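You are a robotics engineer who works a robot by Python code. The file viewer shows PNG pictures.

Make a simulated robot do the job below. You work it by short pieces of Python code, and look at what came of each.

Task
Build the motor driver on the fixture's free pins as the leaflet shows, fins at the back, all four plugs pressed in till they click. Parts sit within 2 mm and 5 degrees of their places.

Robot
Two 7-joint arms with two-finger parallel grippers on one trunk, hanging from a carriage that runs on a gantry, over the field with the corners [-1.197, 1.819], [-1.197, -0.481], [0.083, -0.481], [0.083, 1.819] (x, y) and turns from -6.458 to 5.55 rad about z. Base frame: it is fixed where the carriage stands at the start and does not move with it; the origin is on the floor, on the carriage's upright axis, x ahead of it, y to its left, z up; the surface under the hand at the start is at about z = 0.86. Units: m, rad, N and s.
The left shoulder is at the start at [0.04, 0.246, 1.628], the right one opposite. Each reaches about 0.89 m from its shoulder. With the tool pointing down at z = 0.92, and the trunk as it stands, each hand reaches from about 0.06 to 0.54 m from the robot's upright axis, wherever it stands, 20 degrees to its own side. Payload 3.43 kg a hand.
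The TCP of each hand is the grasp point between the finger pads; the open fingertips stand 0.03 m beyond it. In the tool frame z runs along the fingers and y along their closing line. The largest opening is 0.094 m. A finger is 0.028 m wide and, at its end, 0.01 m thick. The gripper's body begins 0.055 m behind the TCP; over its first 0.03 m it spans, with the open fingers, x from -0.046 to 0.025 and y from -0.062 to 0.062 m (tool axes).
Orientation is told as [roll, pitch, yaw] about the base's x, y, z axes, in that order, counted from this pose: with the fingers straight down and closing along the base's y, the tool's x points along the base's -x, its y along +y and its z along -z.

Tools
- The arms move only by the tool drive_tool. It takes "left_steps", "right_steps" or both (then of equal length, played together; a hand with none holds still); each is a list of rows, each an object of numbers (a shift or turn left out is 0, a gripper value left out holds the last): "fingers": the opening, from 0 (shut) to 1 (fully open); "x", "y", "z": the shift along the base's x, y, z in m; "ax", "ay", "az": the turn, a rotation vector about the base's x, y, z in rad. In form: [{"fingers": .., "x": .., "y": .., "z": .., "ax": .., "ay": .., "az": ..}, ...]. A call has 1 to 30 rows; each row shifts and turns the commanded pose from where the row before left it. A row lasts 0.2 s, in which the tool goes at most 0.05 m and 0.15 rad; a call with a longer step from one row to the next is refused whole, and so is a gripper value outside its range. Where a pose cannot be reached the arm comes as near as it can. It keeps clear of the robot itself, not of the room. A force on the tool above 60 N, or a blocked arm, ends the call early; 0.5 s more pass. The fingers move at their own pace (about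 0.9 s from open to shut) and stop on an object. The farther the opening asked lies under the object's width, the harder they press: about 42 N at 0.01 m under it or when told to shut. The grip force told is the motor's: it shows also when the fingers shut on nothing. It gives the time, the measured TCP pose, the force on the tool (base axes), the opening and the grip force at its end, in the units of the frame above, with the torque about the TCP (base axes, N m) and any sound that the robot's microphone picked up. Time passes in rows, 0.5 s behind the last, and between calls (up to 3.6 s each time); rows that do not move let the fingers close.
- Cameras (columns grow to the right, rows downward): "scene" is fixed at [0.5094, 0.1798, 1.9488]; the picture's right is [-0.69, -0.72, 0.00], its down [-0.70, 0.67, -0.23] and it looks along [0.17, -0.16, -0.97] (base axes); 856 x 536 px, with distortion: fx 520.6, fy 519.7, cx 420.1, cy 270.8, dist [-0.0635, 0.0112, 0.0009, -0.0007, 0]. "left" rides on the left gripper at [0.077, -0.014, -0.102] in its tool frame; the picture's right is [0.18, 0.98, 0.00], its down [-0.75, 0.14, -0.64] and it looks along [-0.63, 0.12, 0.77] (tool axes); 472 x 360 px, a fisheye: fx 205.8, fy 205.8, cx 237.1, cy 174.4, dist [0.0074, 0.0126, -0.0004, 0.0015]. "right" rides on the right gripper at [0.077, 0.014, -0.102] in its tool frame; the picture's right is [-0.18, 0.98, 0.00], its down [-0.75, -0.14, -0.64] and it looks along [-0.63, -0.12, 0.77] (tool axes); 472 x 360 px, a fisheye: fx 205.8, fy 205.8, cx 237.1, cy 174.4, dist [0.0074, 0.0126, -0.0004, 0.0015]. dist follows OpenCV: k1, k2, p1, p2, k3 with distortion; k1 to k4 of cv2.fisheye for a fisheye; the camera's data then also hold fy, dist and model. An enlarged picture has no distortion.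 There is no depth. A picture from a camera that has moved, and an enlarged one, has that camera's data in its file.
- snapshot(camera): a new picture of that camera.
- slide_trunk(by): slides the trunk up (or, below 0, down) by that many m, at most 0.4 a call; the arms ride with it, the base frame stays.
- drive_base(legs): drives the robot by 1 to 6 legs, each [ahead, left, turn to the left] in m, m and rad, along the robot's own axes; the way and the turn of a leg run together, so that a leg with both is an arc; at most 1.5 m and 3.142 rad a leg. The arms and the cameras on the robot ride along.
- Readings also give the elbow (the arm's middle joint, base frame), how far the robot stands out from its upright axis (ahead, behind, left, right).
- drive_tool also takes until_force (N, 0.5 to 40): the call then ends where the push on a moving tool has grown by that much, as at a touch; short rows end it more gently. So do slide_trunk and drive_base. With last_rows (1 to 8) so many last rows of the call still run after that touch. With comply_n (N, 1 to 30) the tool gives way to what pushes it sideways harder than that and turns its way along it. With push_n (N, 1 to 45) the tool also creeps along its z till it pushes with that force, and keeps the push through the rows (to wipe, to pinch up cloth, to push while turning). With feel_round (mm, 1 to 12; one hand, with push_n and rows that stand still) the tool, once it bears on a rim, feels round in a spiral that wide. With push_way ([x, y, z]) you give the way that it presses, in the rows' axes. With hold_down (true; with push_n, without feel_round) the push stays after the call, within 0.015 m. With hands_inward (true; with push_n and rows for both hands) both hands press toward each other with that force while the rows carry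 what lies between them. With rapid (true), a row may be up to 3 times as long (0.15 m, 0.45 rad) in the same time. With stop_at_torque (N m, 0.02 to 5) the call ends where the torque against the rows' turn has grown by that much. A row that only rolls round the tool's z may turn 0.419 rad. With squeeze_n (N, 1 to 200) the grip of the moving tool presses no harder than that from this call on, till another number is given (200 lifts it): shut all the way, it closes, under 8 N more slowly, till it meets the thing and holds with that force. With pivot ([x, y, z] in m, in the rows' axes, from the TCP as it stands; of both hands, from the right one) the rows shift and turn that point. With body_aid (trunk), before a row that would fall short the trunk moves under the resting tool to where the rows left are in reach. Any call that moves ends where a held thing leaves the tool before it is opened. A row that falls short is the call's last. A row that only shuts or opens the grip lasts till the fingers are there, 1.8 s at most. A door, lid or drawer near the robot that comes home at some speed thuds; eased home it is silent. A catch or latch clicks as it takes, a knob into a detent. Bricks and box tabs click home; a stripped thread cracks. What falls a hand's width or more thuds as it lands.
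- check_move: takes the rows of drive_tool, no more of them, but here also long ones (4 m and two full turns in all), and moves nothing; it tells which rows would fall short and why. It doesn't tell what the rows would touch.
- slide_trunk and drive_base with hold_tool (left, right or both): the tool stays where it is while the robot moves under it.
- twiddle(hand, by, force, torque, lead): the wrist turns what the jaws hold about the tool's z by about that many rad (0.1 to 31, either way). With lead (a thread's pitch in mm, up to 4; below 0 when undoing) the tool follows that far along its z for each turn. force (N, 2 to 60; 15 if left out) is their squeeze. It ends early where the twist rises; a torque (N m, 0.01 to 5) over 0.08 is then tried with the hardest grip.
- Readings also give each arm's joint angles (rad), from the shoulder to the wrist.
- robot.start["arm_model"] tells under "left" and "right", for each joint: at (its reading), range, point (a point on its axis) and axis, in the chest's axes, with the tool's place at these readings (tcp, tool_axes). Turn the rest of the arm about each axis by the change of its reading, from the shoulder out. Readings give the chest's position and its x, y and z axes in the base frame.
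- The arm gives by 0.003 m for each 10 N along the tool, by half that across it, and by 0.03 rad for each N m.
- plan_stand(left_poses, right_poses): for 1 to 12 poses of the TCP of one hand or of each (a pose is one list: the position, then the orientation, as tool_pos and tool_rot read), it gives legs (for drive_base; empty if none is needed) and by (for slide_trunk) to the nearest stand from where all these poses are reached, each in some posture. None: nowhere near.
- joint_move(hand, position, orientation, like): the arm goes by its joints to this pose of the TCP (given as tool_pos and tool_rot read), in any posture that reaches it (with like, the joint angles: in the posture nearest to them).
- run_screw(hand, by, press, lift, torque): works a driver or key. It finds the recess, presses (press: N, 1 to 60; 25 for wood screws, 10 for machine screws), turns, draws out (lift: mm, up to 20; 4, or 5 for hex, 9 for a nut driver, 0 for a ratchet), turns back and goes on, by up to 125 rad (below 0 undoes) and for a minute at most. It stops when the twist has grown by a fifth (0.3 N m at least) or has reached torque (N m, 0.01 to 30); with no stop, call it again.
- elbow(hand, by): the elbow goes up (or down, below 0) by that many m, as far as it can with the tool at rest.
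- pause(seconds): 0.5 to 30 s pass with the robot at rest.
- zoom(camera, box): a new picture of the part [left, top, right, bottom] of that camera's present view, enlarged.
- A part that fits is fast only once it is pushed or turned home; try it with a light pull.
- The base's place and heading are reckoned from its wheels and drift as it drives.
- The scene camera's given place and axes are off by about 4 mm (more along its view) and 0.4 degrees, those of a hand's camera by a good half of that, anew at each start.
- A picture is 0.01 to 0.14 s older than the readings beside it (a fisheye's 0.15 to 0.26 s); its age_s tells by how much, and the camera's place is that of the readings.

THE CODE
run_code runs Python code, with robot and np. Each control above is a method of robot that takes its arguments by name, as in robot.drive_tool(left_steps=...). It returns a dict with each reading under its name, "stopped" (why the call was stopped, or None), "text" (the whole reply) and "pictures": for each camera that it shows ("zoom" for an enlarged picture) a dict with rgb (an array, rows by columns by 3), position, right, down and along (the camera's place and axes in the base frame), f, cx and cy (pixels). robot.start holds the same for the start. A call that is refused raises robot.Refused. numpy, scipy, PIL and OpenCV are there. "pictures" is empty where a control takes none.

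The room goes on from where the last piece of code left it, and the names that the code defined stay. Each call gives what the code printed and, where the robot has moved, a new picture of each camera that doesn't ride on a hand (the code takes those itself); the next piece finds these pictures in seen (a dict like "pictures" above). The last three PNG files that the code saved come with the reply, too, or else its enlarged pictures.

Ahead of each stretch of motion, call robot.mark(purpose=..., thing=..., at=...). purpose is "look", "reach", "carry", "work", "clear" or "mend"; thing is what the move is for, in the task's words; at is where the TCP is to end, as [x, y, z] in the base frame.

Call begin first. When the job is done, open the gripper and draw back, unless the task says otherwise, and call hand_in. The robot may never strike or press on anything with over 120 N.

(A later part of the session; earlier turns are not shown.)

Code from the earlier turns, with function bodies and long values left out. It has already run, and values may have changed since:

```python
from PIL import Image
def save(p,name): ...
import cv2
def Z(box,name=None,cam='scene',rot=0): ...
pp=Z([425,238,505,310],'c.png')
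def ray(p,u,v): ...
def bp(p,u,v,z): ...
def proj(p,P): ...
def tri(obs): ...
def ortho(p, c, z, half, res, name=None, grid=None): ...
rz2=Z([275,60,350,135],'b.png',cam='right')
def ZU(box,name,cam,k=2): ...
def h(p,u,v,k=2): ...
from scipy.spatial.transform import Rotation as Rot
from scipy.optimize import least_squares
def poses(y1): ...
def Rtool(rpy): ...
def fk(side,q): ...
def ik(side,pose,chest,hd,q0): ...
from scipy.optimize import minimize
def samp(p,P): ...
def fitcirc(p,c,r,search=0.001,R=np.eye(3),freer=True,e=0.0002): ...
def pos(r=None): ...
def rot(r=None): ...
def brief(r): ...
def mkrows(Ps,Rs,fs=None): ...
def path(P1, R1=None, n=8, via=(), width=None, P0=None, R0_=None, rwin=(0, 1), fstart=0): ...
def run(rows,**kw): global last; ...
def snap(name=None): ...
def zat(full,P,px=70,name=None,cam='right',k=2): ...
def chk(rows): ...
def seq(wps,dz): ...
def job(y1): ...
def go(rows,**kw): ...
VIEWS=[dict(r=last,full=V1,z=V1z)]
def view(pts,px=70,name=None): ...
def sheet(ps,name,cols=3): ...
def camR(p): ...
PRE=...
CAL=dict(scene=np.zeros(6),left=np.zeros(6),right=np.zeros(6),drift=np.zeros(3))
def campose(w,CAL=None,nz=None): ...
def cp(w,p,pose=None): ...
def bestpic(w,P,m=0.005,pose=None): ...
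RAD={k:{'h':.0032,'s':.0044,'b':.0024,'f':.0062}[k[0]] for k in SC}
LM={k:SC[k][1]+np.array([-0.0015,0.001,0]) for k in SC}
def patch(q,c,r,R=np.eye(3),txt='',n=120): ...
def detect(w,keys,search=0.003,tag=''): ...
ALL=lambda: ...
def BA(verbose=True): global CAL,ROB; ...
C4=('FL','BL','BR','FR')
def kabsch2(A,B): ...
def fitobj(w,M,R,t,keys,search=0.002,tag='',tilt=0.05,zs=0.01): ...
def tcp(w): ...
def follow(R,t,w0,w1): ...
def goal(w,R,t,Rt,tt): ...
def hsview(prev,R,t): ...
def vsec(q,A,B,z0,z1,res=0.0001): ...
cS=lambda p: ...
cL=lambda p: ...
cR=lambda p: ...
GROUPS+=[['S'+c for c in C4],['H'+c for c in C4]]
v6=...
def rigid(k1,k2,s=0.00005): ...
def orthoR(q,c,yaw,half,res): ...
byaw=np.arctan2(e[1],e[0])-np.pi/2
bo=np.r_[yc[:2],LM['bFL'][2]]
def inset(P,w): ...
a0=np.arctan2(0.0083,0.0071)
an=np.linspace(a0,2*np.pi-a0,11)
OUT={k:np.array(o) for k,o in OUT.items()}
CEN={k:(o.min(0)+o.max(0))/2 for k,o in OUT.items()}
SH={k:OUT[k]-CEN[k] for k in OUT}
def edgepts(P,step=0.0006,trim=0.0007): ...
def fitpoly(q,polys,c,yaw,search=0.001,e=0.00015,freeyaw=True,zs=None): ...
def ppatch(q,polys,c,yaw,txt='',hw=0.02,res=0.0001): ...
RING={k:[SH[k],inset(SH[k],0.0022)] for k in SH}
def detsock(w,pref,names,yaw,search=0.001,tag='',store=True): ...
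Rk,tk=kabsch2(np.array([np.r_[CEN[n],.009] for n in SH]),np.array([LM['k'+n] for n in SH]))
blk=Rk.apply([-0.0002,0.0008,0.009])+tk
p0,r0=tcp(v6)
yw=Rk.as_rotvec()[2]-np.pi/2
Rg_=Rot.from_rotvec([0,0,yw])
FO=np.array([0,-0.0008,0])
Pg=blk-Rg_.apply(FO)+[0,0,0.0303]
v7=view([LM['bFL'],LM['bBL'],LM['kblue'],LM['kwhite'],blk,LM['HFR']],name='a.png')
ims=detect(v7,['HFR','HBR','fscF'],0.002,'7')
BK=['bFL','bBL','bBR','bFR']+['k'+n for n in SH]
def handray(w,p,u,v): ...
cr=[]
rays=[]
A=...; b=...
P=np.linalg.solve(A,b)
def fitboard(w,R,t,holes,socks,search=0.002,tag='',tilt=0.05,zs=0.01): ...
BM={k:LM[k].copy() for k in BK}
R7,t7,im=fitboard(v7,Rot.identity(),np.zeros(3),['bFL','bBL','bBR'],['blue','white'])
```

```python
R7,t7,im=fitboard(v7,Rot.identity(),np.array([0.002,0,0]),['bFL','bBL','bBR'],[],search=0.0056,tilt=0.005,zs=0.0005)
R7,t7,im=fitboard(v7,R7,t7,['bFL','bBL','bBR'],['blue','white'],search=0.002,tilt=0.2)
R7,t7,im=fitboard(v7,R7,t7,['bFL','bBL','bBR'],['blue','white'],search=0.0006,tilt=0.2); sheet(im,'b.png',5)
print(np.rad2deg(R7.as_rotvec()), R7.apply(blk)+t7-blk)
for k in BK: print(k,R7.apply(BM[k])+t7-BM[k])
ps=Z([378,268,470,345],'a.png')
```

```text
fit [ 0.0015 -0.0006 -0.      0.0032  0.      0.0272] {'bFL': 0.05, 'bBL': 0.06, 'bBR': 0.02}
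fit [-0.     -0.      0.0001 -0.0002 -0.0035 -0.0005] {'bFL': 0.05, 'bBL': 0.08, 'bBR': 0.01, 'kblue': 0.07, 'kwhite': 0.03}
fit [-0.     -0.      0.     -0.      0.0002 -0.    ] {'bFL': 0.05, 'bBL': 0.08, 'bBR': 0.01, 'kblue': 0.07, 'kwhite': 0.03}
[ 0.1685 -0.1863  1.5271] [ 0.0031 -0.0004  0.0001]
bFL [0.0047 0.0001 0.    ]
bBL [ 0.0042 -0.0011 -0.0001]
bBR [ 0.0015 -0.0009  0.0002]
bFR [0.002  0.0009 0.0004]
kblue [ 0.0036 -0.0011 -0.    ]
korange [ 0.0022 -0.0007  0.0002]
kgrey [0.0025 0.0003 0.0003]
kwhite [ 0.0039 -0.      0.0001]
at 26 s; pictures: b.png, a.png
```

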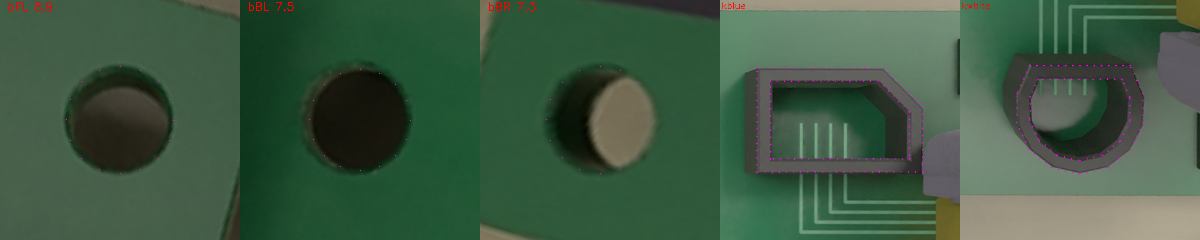

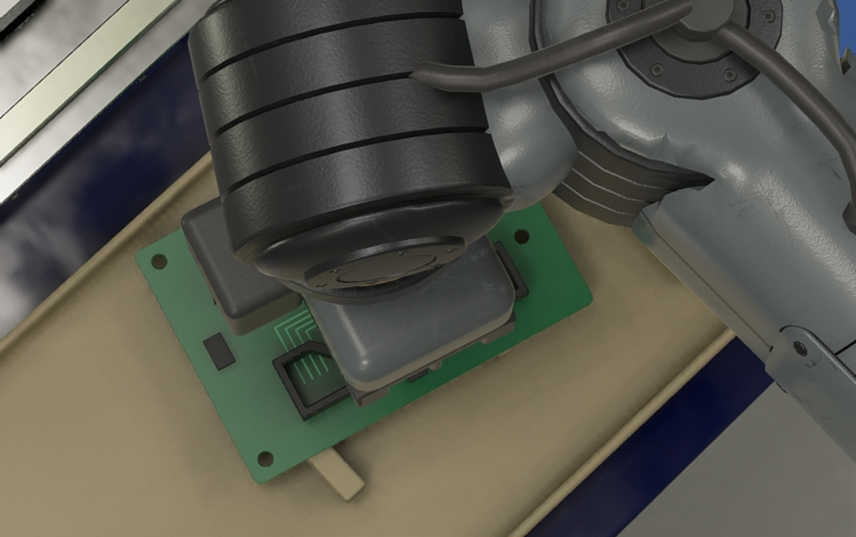

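```python
robot.mark(purpose='carry',thing='circuit board',at=[0.8155,0.0643,0.938])
go([dict(z=0.003),dict(z=0.005),dict(z=0.005),dict(z=0.003)])
def bview(prev,R,t,extra=(),name=None,holes=['bFL','bBL','bBR'],socks=['blue','white']):
    dR=rot()*rot(prev['r']).inv(); f=lambda P: dR.apply(R.apply(P)+t-pos(prev['r']))+pos()
    w=view([f(BM[k]) for k in holes+['k'+n for n in socks]]+list(extra),name=name); w.update(cam='right',pre=False); return w
v8=bview(v7,R7,t7,[blk+[0.002,0,0.012]],'a.png'); sheet(v8['z'],'c.png',3)
R8,t8,im=fitboard(v8,*follow(R7,t7,v7,v8),['bFL','bBL','bBR'],['blue','white'],search=0.003,tilt=0.2); sheet(im,'b.png',5)
print(np.rad2deg(R8.as_rotvec()), R8.apply(blk)+t8-blk)
```

```text
t 27.4 pos [0.6412, 0.0647, 0.9265] rot [0.002, 0.001, 1.28] F [-1.1, -0.1, -0.6] T [0.01, 0.0, 0.02] w 0.0148 g 42.1 stop None
  q [0.089, -0.12, 1.08, 1.702, -1.101, -1.723, -0.307] chest [0.0758, 0.1009, 1.4533]
  > right joints allow a turn about the tool's z of: [5.061, -2.793]
fit [-0.0014  0.0002  0.0003 -0.0038 -0.0006 -0.0144] {'bFL': 0.02, 'bBL': 0.04, 'bBR': 0.01, 'kblue': 0.04, 'kwhite': 0.04}
[-0.0516 -0.1442  0.6182] [0.0018 0.0004 0.0133]
at 27 s; pictures: scene, a.png, c.png, b.png
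```

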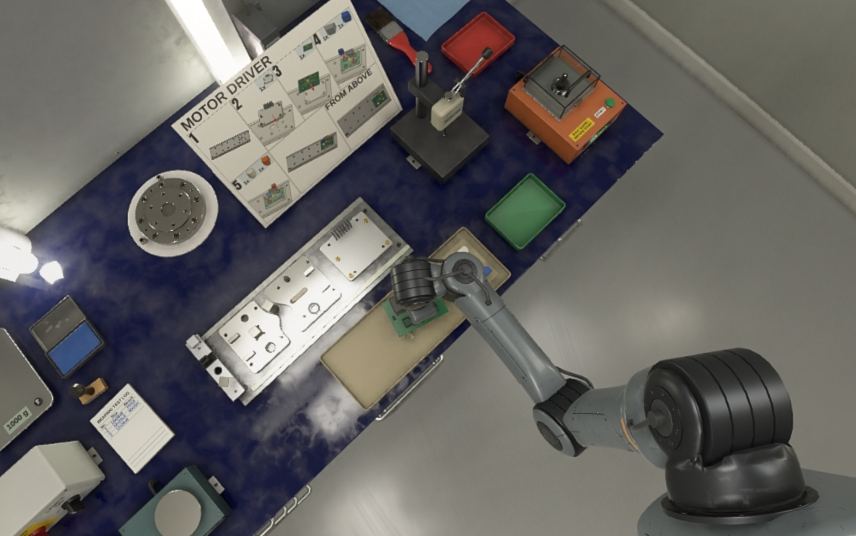

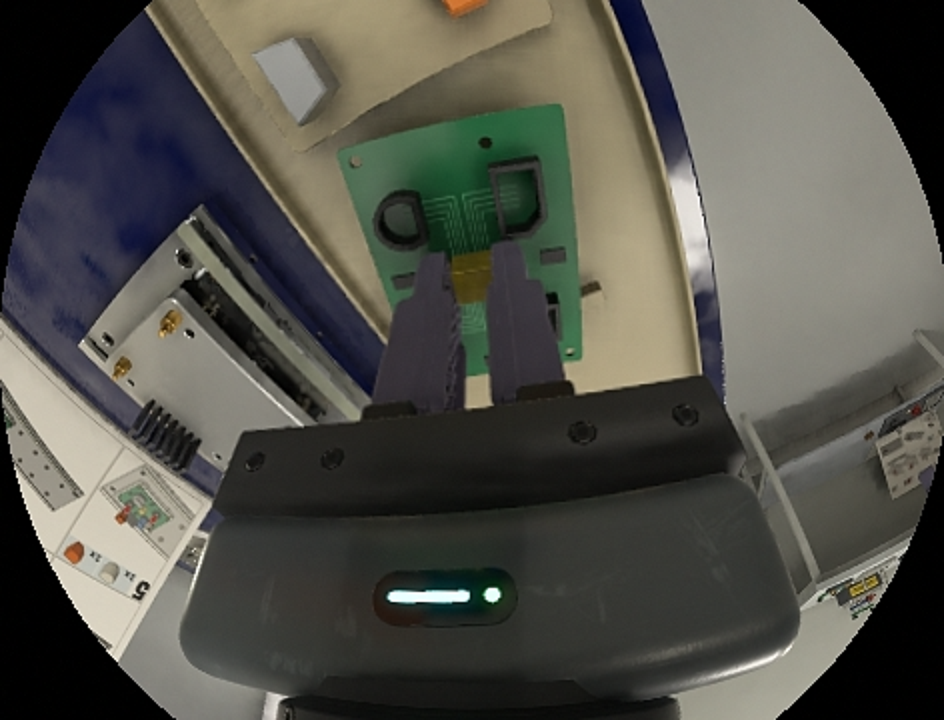

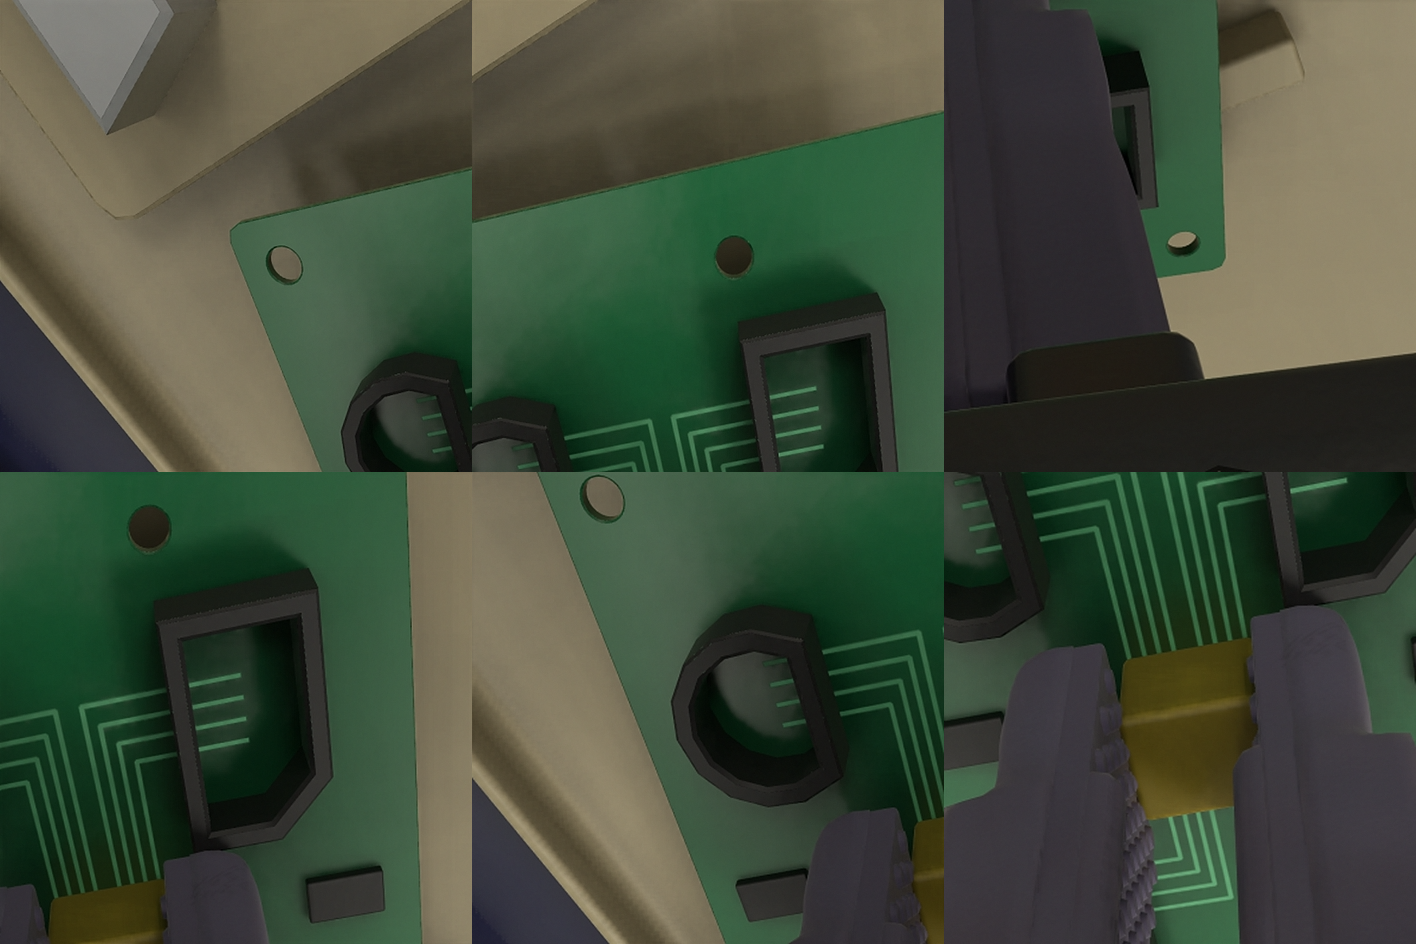

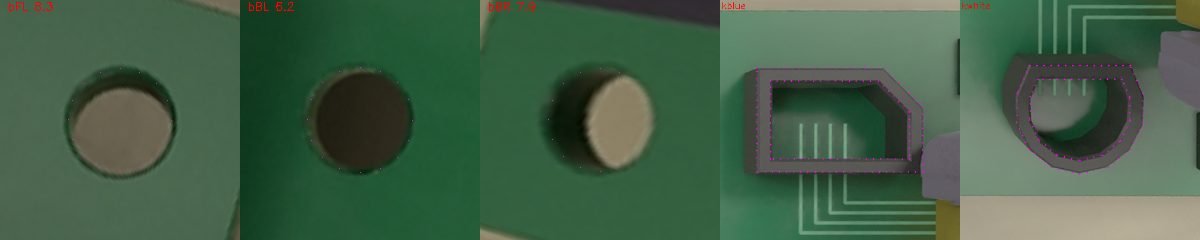

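```python
def btarget():
    R,t=kabsch2(np.array([BM['b'+c] for c in C4]),np.array([LM['S'+c]+[0,0,.0025] for c in C4])); return R,t
Pg,Rgl=goal(v8,R8,t8,*btarget()); print(Pg,Rgl.as_euler('xyz'))
p=pos(); P1=Pg+[-0.003,-0.016,0.024]
rows=path(P1,[0,0,Rgl.as_euler('xyz')[2]],n=22,via=[p+[0.03,0,0.03],[0.76,0.05,0.98]])
print(p+np.cumsum([[r['x'],r['y'],r['z']] for r in rows],0)[::2], max(abs(r['az']) for r in rows), sum(r['az'] for r in rows))
go(rows)
v9=bview(v8,R8,t8,[LM['SFL'],LM['SBL'],LM['HBL'],LM['HBR'],LM['SBR'],LM['fscB']],'a.png'); sheet(v9['z'],'c.png',4)
```

```text
[0.8168 0.0636 0.9384] [ 0.0047  0.0009 -1.5823]
[[0.6431 0.0647 0.9283]
 [0.6554 0.064  0.9376]
 [0.6714 0.0626 0.9464]
 [0.6883 0.0607 0.9534]
 [0.7058 0.0586 0.959 ]
 [0.7235 0.0564 0.9634]
 [0.7415 0.0543 0.9664]
 [0.7597 0.0522 0.9682]
 [0.778  0.0503 0.9683]
 [0.7963 0.0487 0.9666]
 [0.8113 0.0477 0.9632]] 0.14368894694712608 -2.862283823186743
t 32.2 pos [0.8126, 0.0461, 0.9615] rot [0.003, 0.0, -1.583] F [-0.2, -0.6, -0.9] T [-0.02, 0.01, -0.02] w 0.0148 g 41.6 stop None
  q [0.258, 0.284, 0.75, 1.276, 0.237, -1.658, 1.506] chest [0.0757, 0.1008, 1.4533]
  > right joints allow a turn about the tool's z of: [2.618, -6.109]
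at 32 s; pictures: scene, a.png, c.png
```

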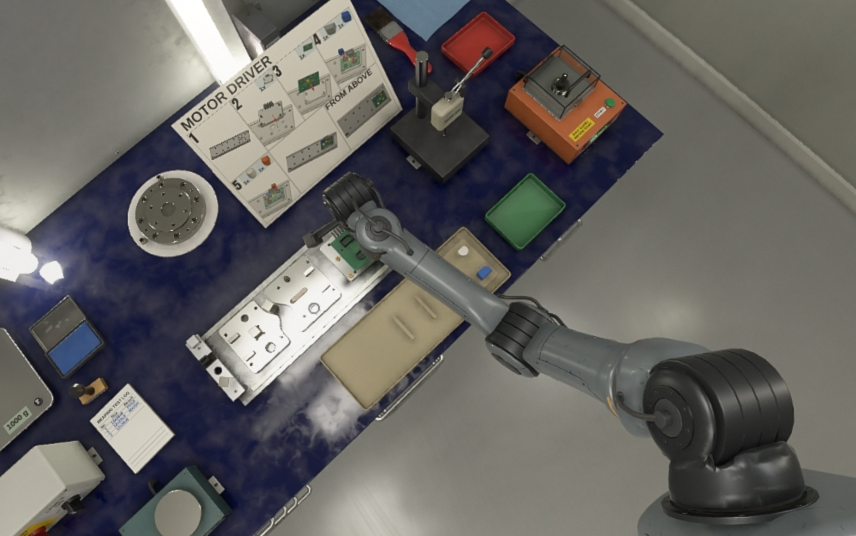

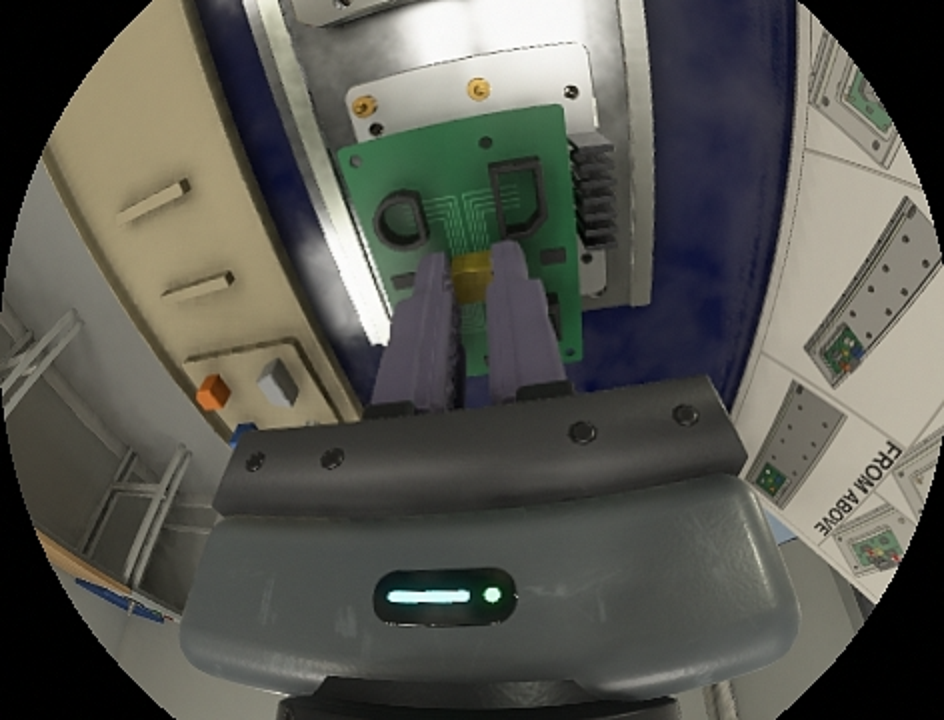

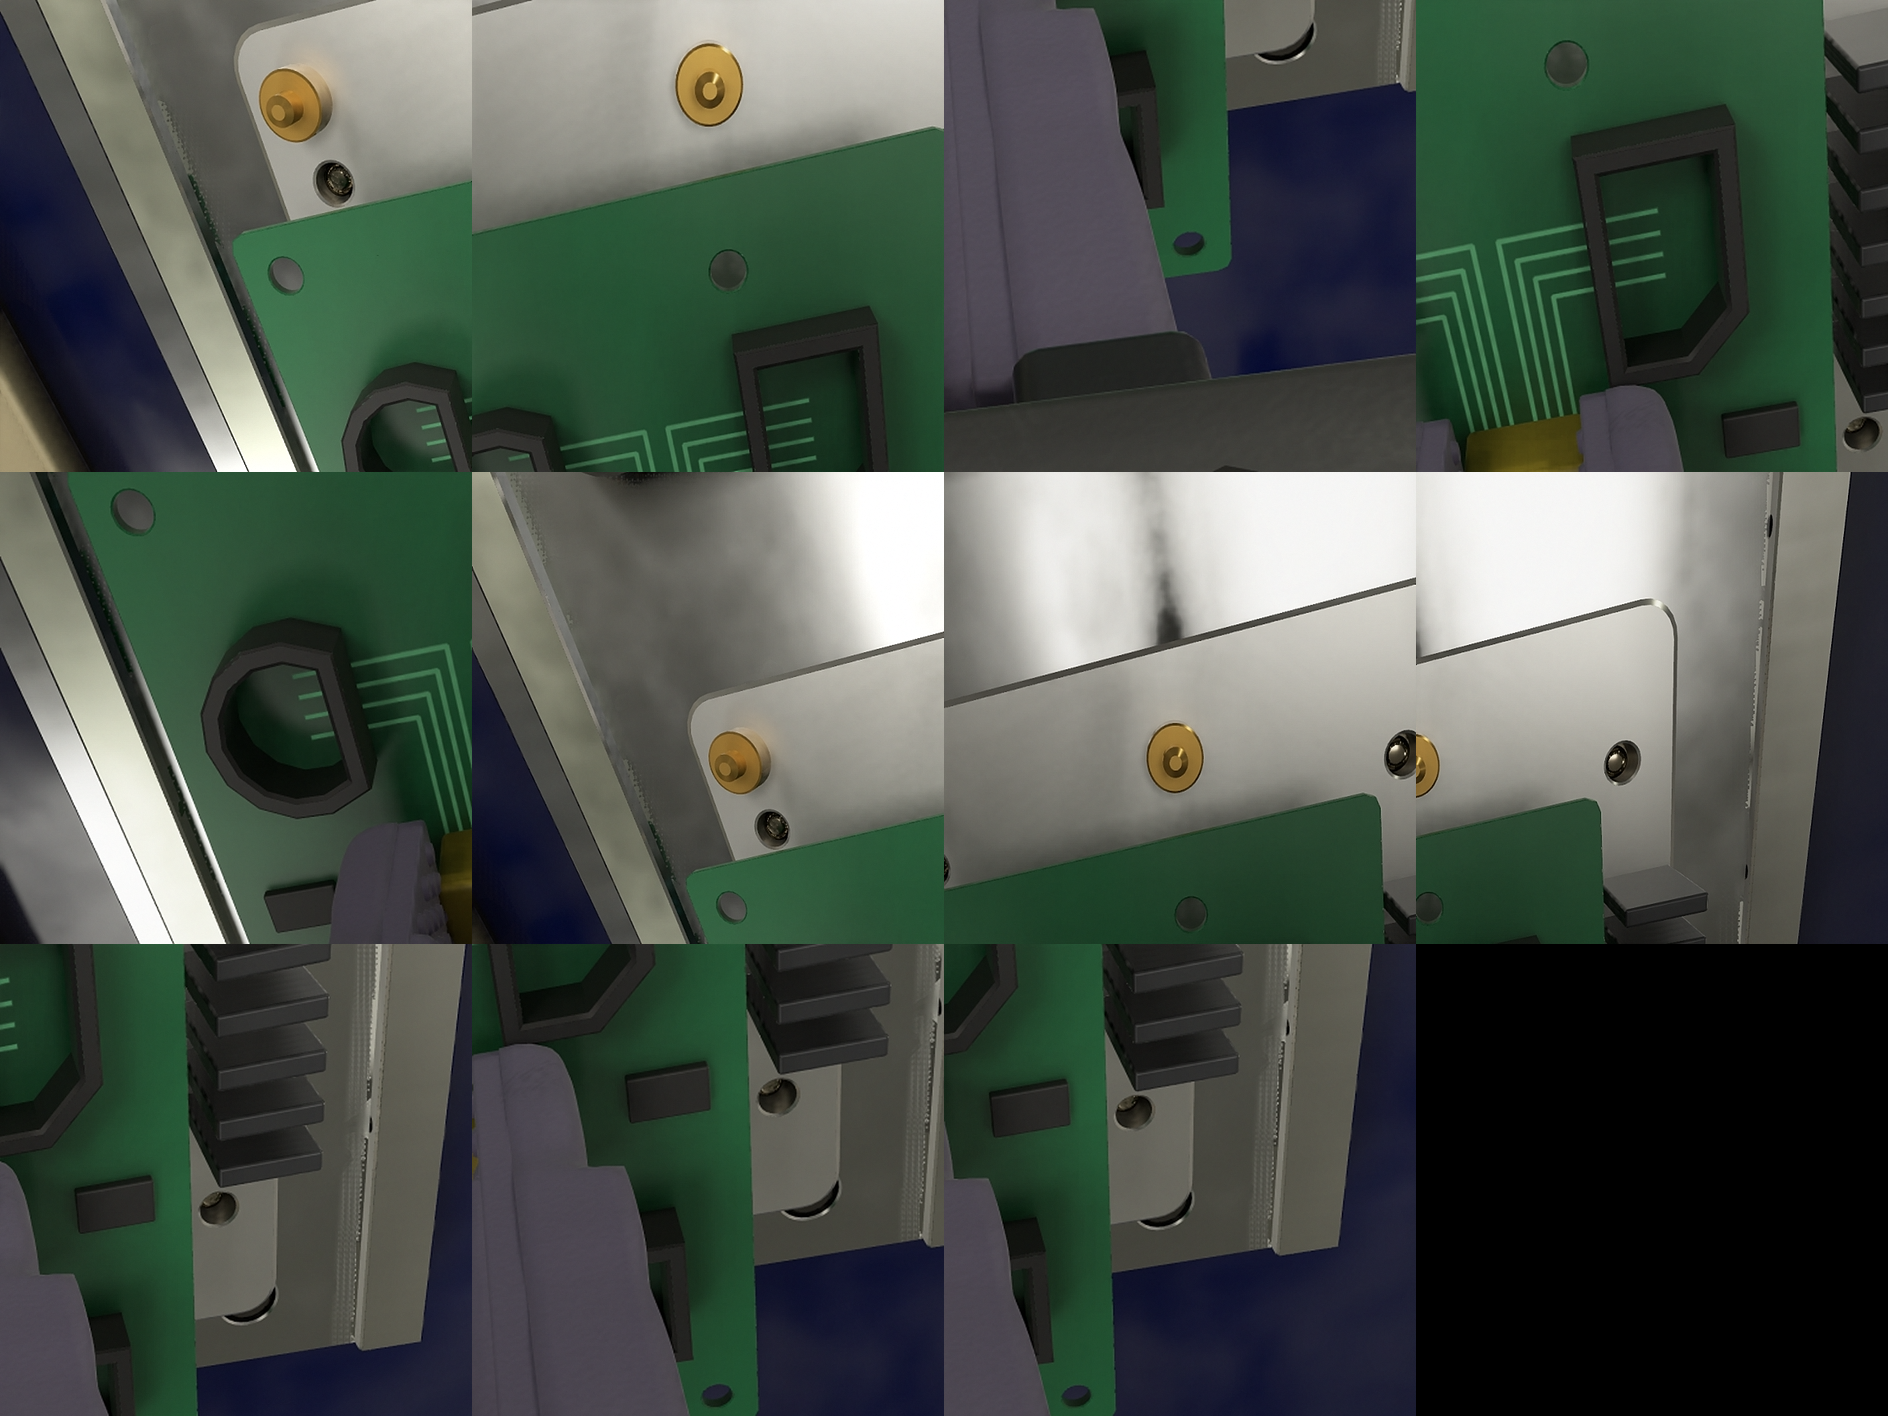

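```python
p=Z([368,224,404,260],None,'right'); Image.fromarray(p['rgb']).rotate(115,expand=True,resample=Image.BICUBIC).save('a.png')
for P in ([0.66,-0.033,0.884],[0.597,-0.03,0.884]): v9['z'].append(zat(v9['full'],P,50))
ims=detect(v9,['SFL','SBL','HFL','HBL','HBR'],0.004,'9'); BA(2)
R9,t9,im=fitboard(v9,*follow(R8,t8,v8,v9),['bFL','bBL','bBR'],['blue','white'],search=0.003,tilt=0.2)
sheet([cv2.resize(i,(240,240)) for i in ims]+im,'b.png',5)
for c in C4: print(c,R9.apply(BM['b'+c])+t9-LM['S'+c])
Pg,Rgl=goal(v9,R9,t9,*btarget()); p0,r0=tcp(v9); print(Pg,Pg-p0,(Rgl*r0.inv()).as_rotvec())
Rt,tt=btarget()
for c in C4: print(c,Rt.apply(BM['b'+c])+tt-LM['S'+c])
```

```text
scene [-0.0014  0.0067 -0.0057  0.0051  0.0044  0.003 ]
left [-0.0019 -0.0023 -0.0023  0.0002 -0.0003  0.0004]
right [-0.0007 -0.0014  0.0005 -0.0025  0.0006  0.0016]
drift [-0.0004 -0.0003 -0.0001]
right [-0.0001 -0.0002 -0.0004  0.0005  0.0007 -0.0006] {'HFR': 0.07, 'HBR': 0.01, 'fscF': 0.07}
right [ 0.0002  0.0001  0.0003 -0.0008 -0.0006  0.0001] {'SFL': 0.0, 'SBL': 0.09, 'HFL': 0.11, 'HBL': 0.07, 'HBR': 0.16}
fit [ 0.0018 -0.0001  0.0002  0.0025 -0.0047 -0.0028] {'bFL': 0.01, 'bBL': 0.1, 'bBR': 0.0, 'kblue': 0.1, 'kwhite': 0.07}
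FL [-0.0012 -0.0166  0.026 ]
BL [-0.0013 -0.0165  0.0262]
BR [-0.0015 -0.0168  0.0262]
FR [-0.0016 -0.0166  0.026 ]
[0.8143 0.0629 0.9382] [ 0.0015  0.0167 -0.0236] [-0.0008  0.0036  0.0024]
FL [ 0.     -0.      0.0025]
BL [-0.      0.0001  0.0025]
BR [ 0.     -0.0001  0.0025]
FR [-0.     -0.      0.0025]
at 32 s; pictures: a.png, b.png
```

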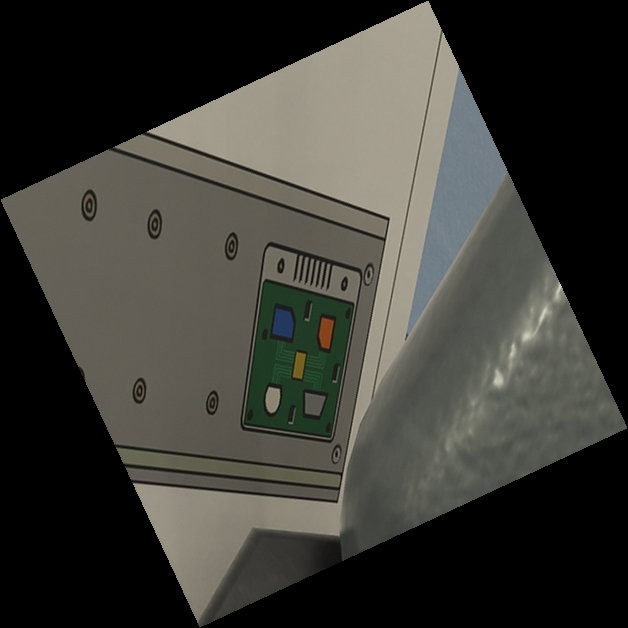

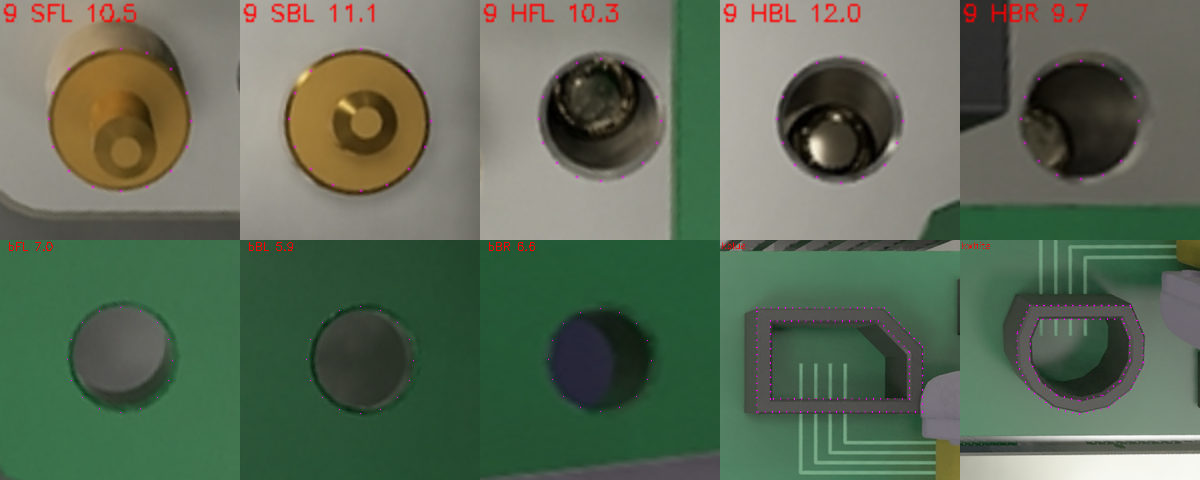

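```python
dy=(Rgl*r0.inv()).as_rotvec()[2]
go(path(Pg+[0,0,0.0102],Rot.from_rotvec([0,0,dy])*r0,n=4,via=[Pg+[0,0,0.018]],P0=p0,R0_=r0))
def bcheck(prev,R,t,keys=('HBL',)):
    w=bview(prev,R,t,[LM['HBL'],LM['HBR']]); sheet(w['z'],'c.png',4)
    ims=detect(w,list(keys),0.002,''); BA(1)
    R,t,im=fitboard(w,*follow(R,t,prev,w),['bFL','bBL','bBR'],['blue','white'],search=0.0015,tilt=0.2)
    sheet([cv2.resize(i,(240,240)) for i in ims]+im,'b.png',7)
    for c in C4: print(c,R.apply(BM['b'+c])+t-LM['S'+c])
    return w,R,t
v10,R10,t10=bcheck(v9,R9,t9,('HBL','HBR'))
```

```text
t 33.3 pos [0.8155, 0.064, 0.949] rot [0.003, 0.0, -1.583] F [-0.3, 0.4, 0.0] T [0.0, -0.02, 0.02] w 0.0148 g 42.2 stop None
  q [0.284, 0.279, 0.721, 1.22, 0.246, -1.616, 1.525] chest [0.0757, 0.1008, 1.4533]
  > right joints allow a turn about the tool's z of: [3.84, -6.283]
scene [-0.0013  0.0062 -0.0055  0.0048  0.0041  0.0029]
left [-0.0019 -0.0022 -0.0021 -0.0001 -0.0001  0.0004]
right [-0.0006 -0.0012  0.0008 -0.0026  0.0008  0.0016]
drift [-0.0007  0.     -0.0002]
right [ 0.0001 -0.0008  0.0007 -0.001  -0.0003  0.0008] {'HBL': 0.05, 'HBR': 0.09}
fit [-0.0012  0.0007 -0.0009  0.0031 -0.0048 -0.0022] {'bFL': 0.11, 'bBL': 0.18, 'bBR': 0.02, 'kblue': 0.13, 'kwhite': 0.08}
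FL [0.0005 0.     0.013 ]
BL [0.0004 0.     0.0134]
BR [ 0.0001 -0.0003  0.0133]
FR [0.     0.     0.0127]
at 33 s; pictures: scene, c.png, b.png
```

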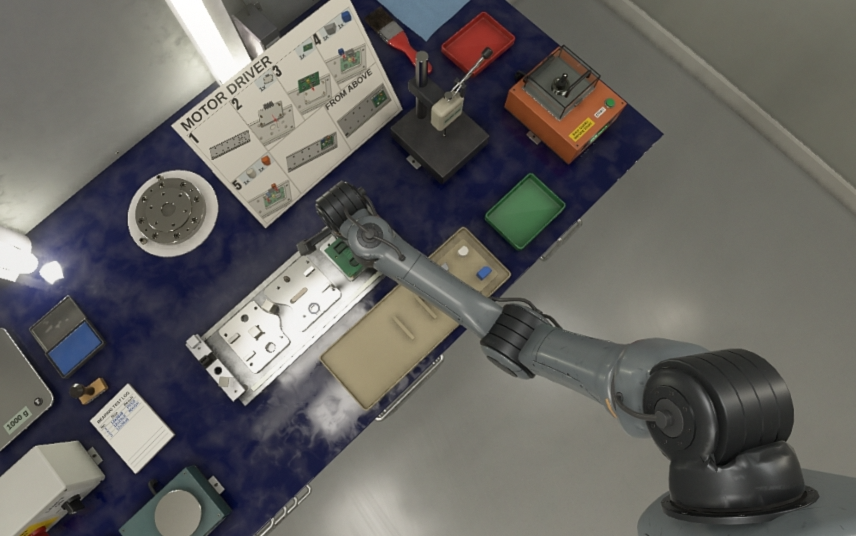

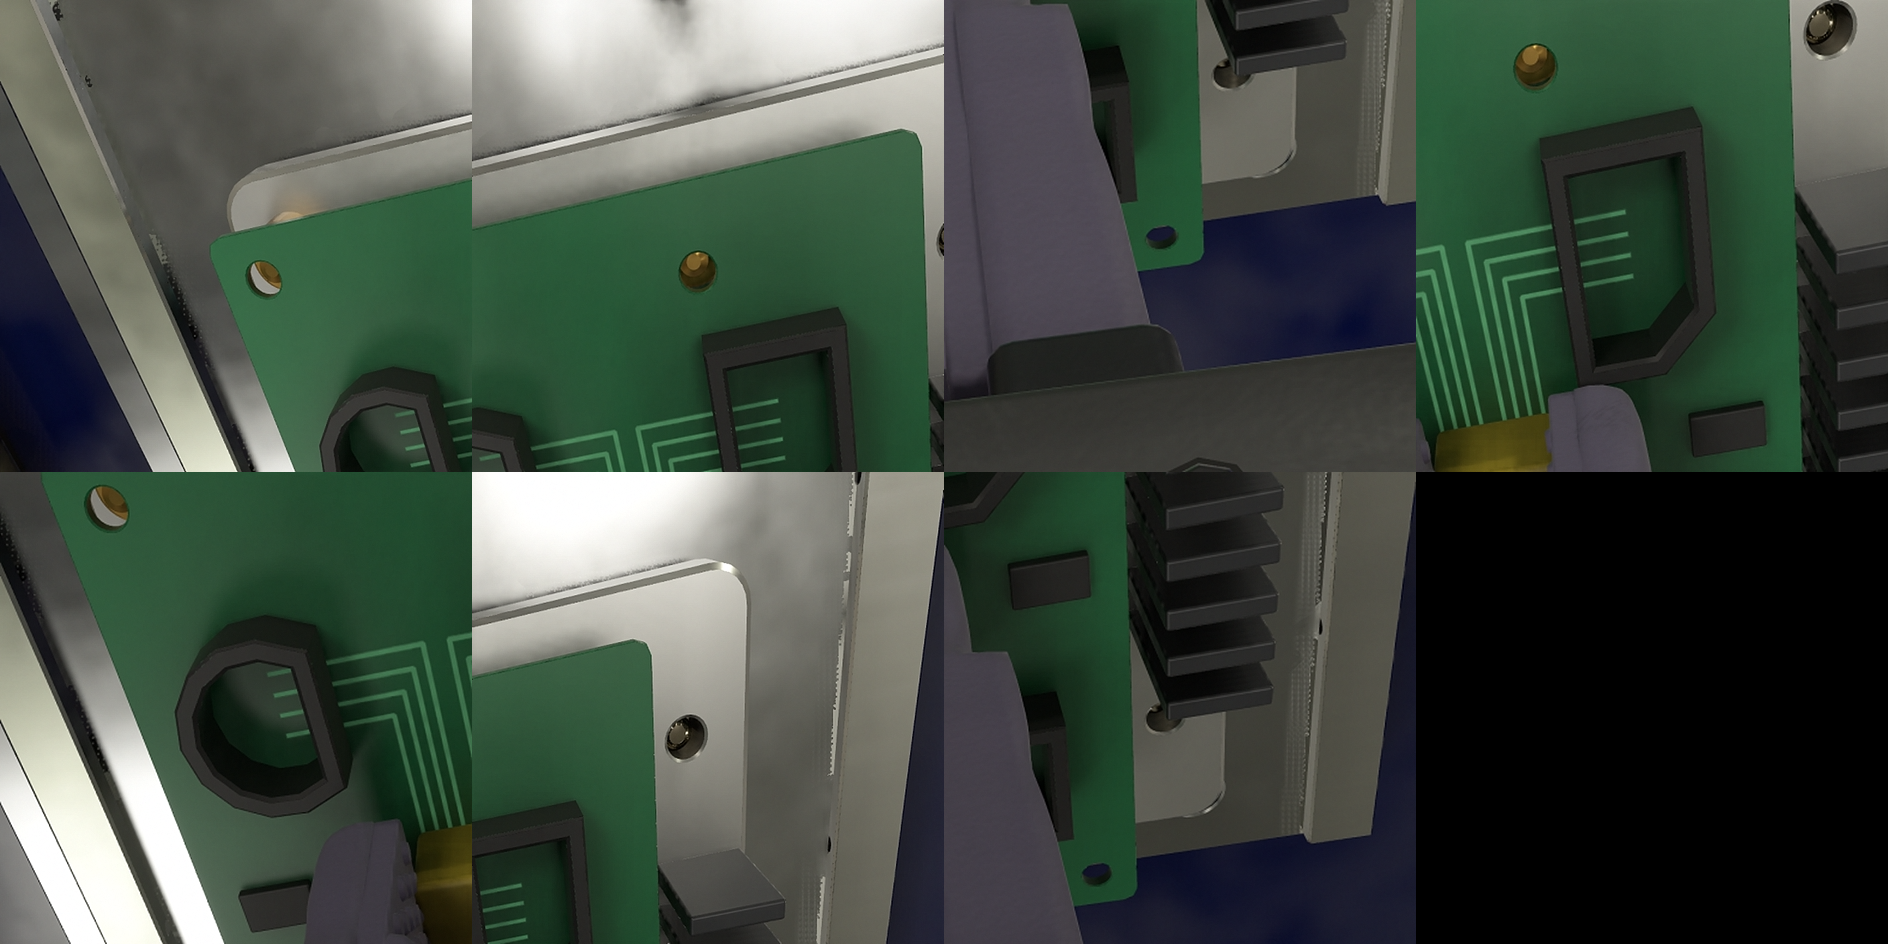

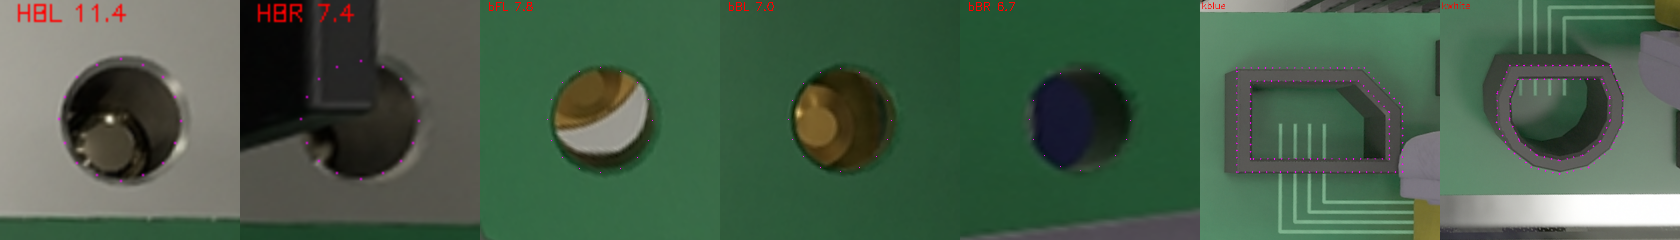

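```python
go([dict(x=-0.0003,z=-0.0015,az=0.003)]+[dict(z=-0.002)]*7,until_force=9)
v11,R11,t11=bcheck(v10,R10,t10)
```

```text
t 35.6 pos [0.8154, 0.0629, 0.9381] rot [0.001, 0.0, -1.583] F [0.0, -0.3, -0.3] T [-0.05, 0.07, 0.04] w 0.0148 g 41.9 stop stopped in row 8 (right hand): the force on the tool changed by as much as was asked; the commanded pose now lies on the row's line, as far along as the tool got
  q [0.29, 0.278, 0.728, 1.19, 0.246, -1.588, 1.518] chest [0.0758, 0.1008, 1.4532]
  > right joints allow a turn about the tool's z of: [3.84, -6.283]
  > stopped in row 8 (right hand): the force on the tool changed by as much as was asked; the commanded pose now lies on the row's line, as far along as the tool got
scene [-0.0014  0.0064 -0.0056  0.0048  0.0041  0.003 ]
left [-0.0018 -0.0021 -0.0021 -0.     -0.0001  0.0004]
right [-0.0004 -0.0012  0.0007 -0.0025  0.0007  0.0016]
drift [-0.001  -0.0001 -0.0003]
right [ 0.0008 -0.      0.0002  0.0001 -0.0005 -0.0003] {'HBL': 0.02}
fit [-0.0015  0.0003  0.0002 -0.0068  0.0104  0.0012] {'bFL': 0.05, 'bBL': 0.16, 'bBR': 0.02, 'kblue': 0.16, 'kwhite': 0.05}
FL [0.0001 0.     0.0021]
BL [0.0001 0.     0.002 ]
BR [-0.0002 -0.0003  0.0021]
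FR [-0.0003  0.      0.0024]
at 36 s; pictures: scene, c.png, b.png
```

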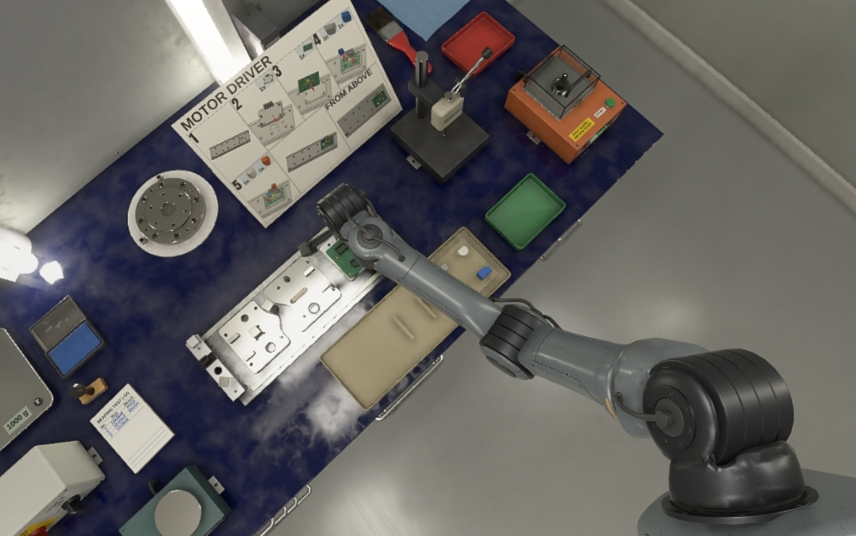

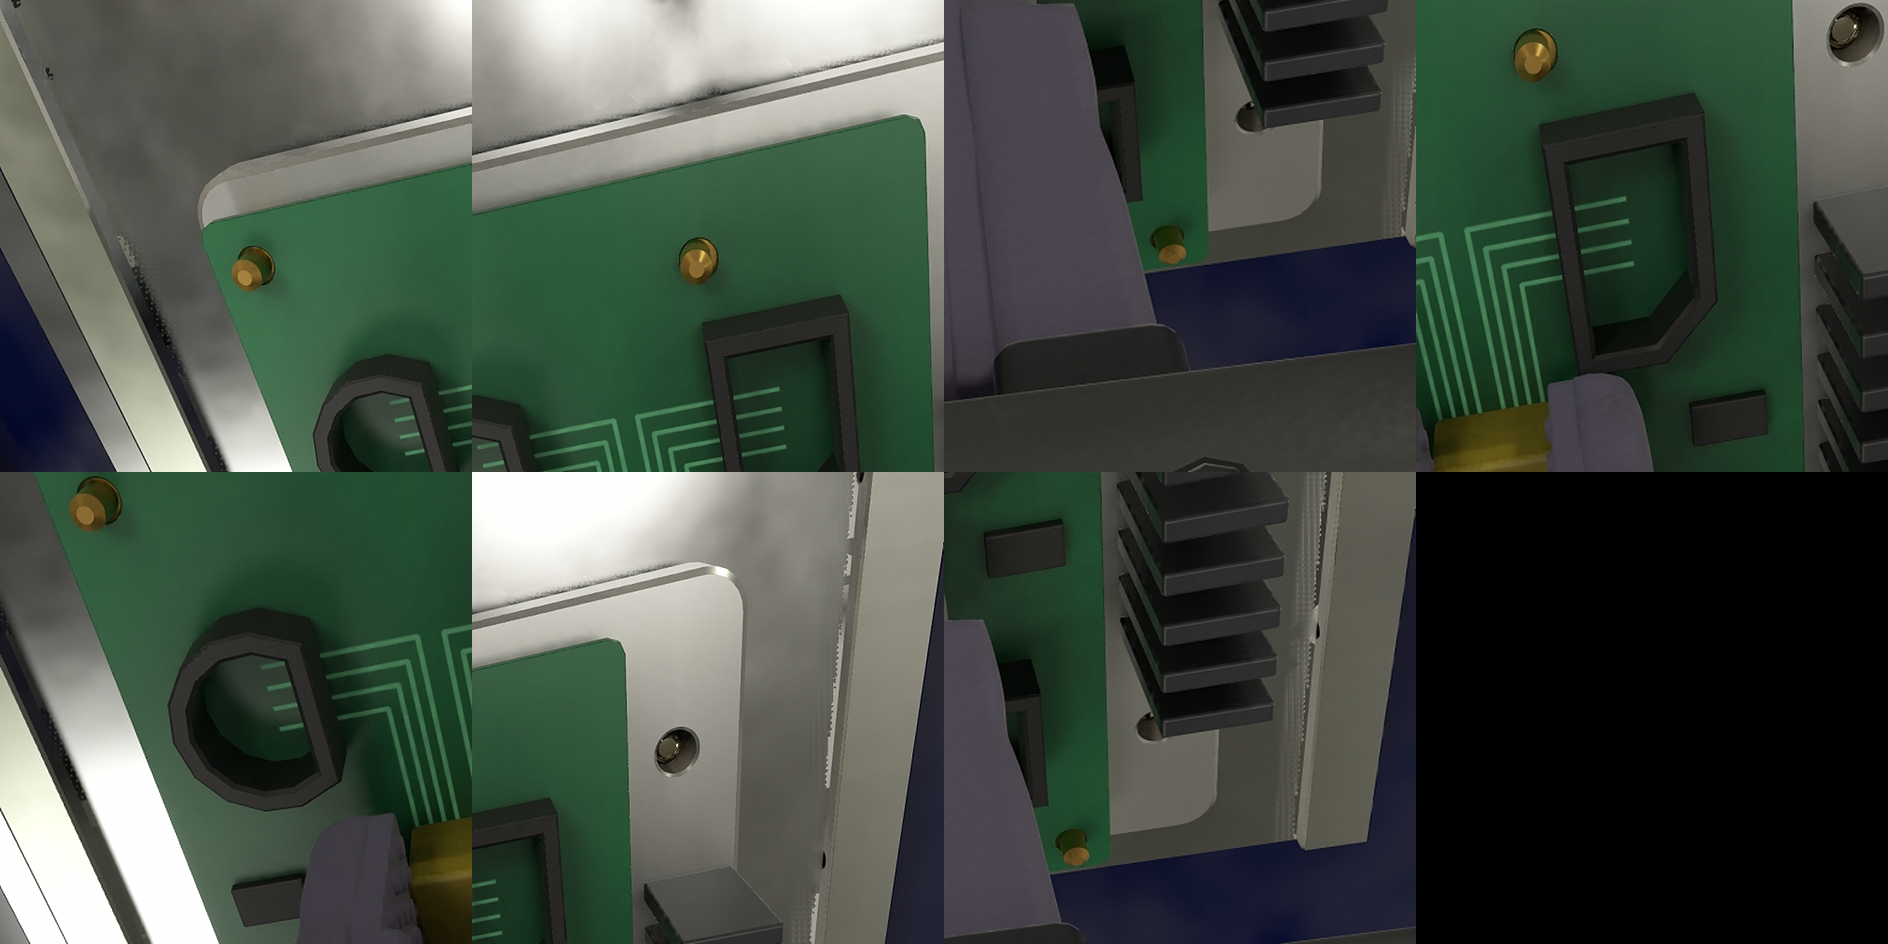

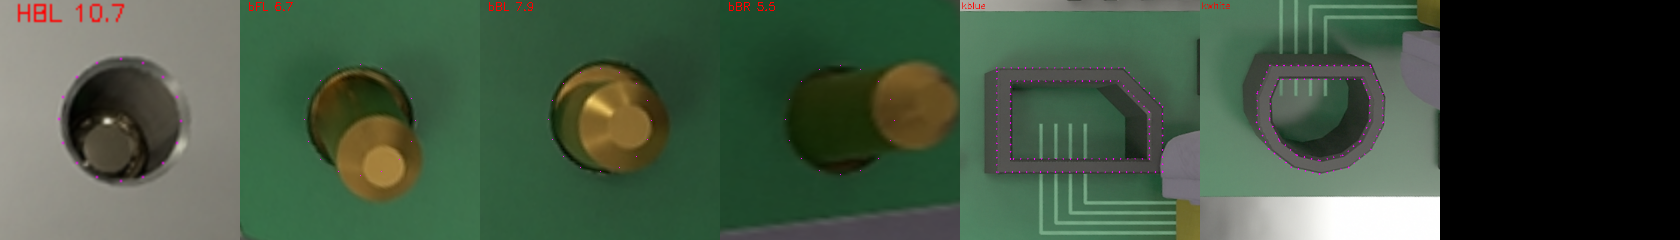

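```python
PL={k:[inset(SH[k],0.0009),inset(SH[k],-0.0001)] for k in SH}; PZ=[0,-0.001]
q=cS(pp); init=dict(grey=(256,229,.8835),white=(414,93,.887),orange=(420,391,.8835),blue=(571,258,.885))
for n,(u,vv,z) in init.items():
    c,y,s=fitpoly(q,PL[n],bp(q,u,vv,z),0,0.003,zs=PZ); LM['p'+n]=c; print(n,c,y,s)
def detplug(w,names,search=0.002,tag='',yaw=-0.01):
    out=[]; w.setdefault('obs',{})
    for n in names:
        k='p'+n; q=bestpic(w,LM[k],0.009)
        if q is None: continue
        c,y,s=fitpoly(q,PL[n],LM[k],yaw,search,zs=PZ); o,R=campose(w); dv=R.T@(c-o); w['obs'][k]=dv/np.linalg.norm(dv)
        out.append(ppatch(q,PL[n][:1],c,y,'%s %s %.2f yaw %.3f'%(tag,k,s,y),hw=0.03,res=0.00015))
    return out
ims=detplug(PRE[0],SH,0.0006,'s')+detplug(PRE[2],['blue','orange','grey'],0.003,'r')+detplug(PRE[1],SH,0.004,'l')+detplug(v6,['grey','orange'],0.002,'6')+detplug(v7,['grey'],0.002,'7')+detplug(v9,['grey','orange'],0.004,'9')
sheet(ims,'a.png',4)
```

```text
grey [ 0.6583 -0.0346  0.8835] -0.011107495503262375 0.4285377728046758
white [ 0.6555 -0.0946  0.887 ] -0.018912902874698177 0.45639668832061336
orange [ 0.5939 -0.0335  0.8835] -0.011079563598253399 0.505173836458156
blue [ 0.5933 -0.0945  0.885 ] -0.01686180766996111 0.5137607167115044
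at 36 s; pictures: a.png
```

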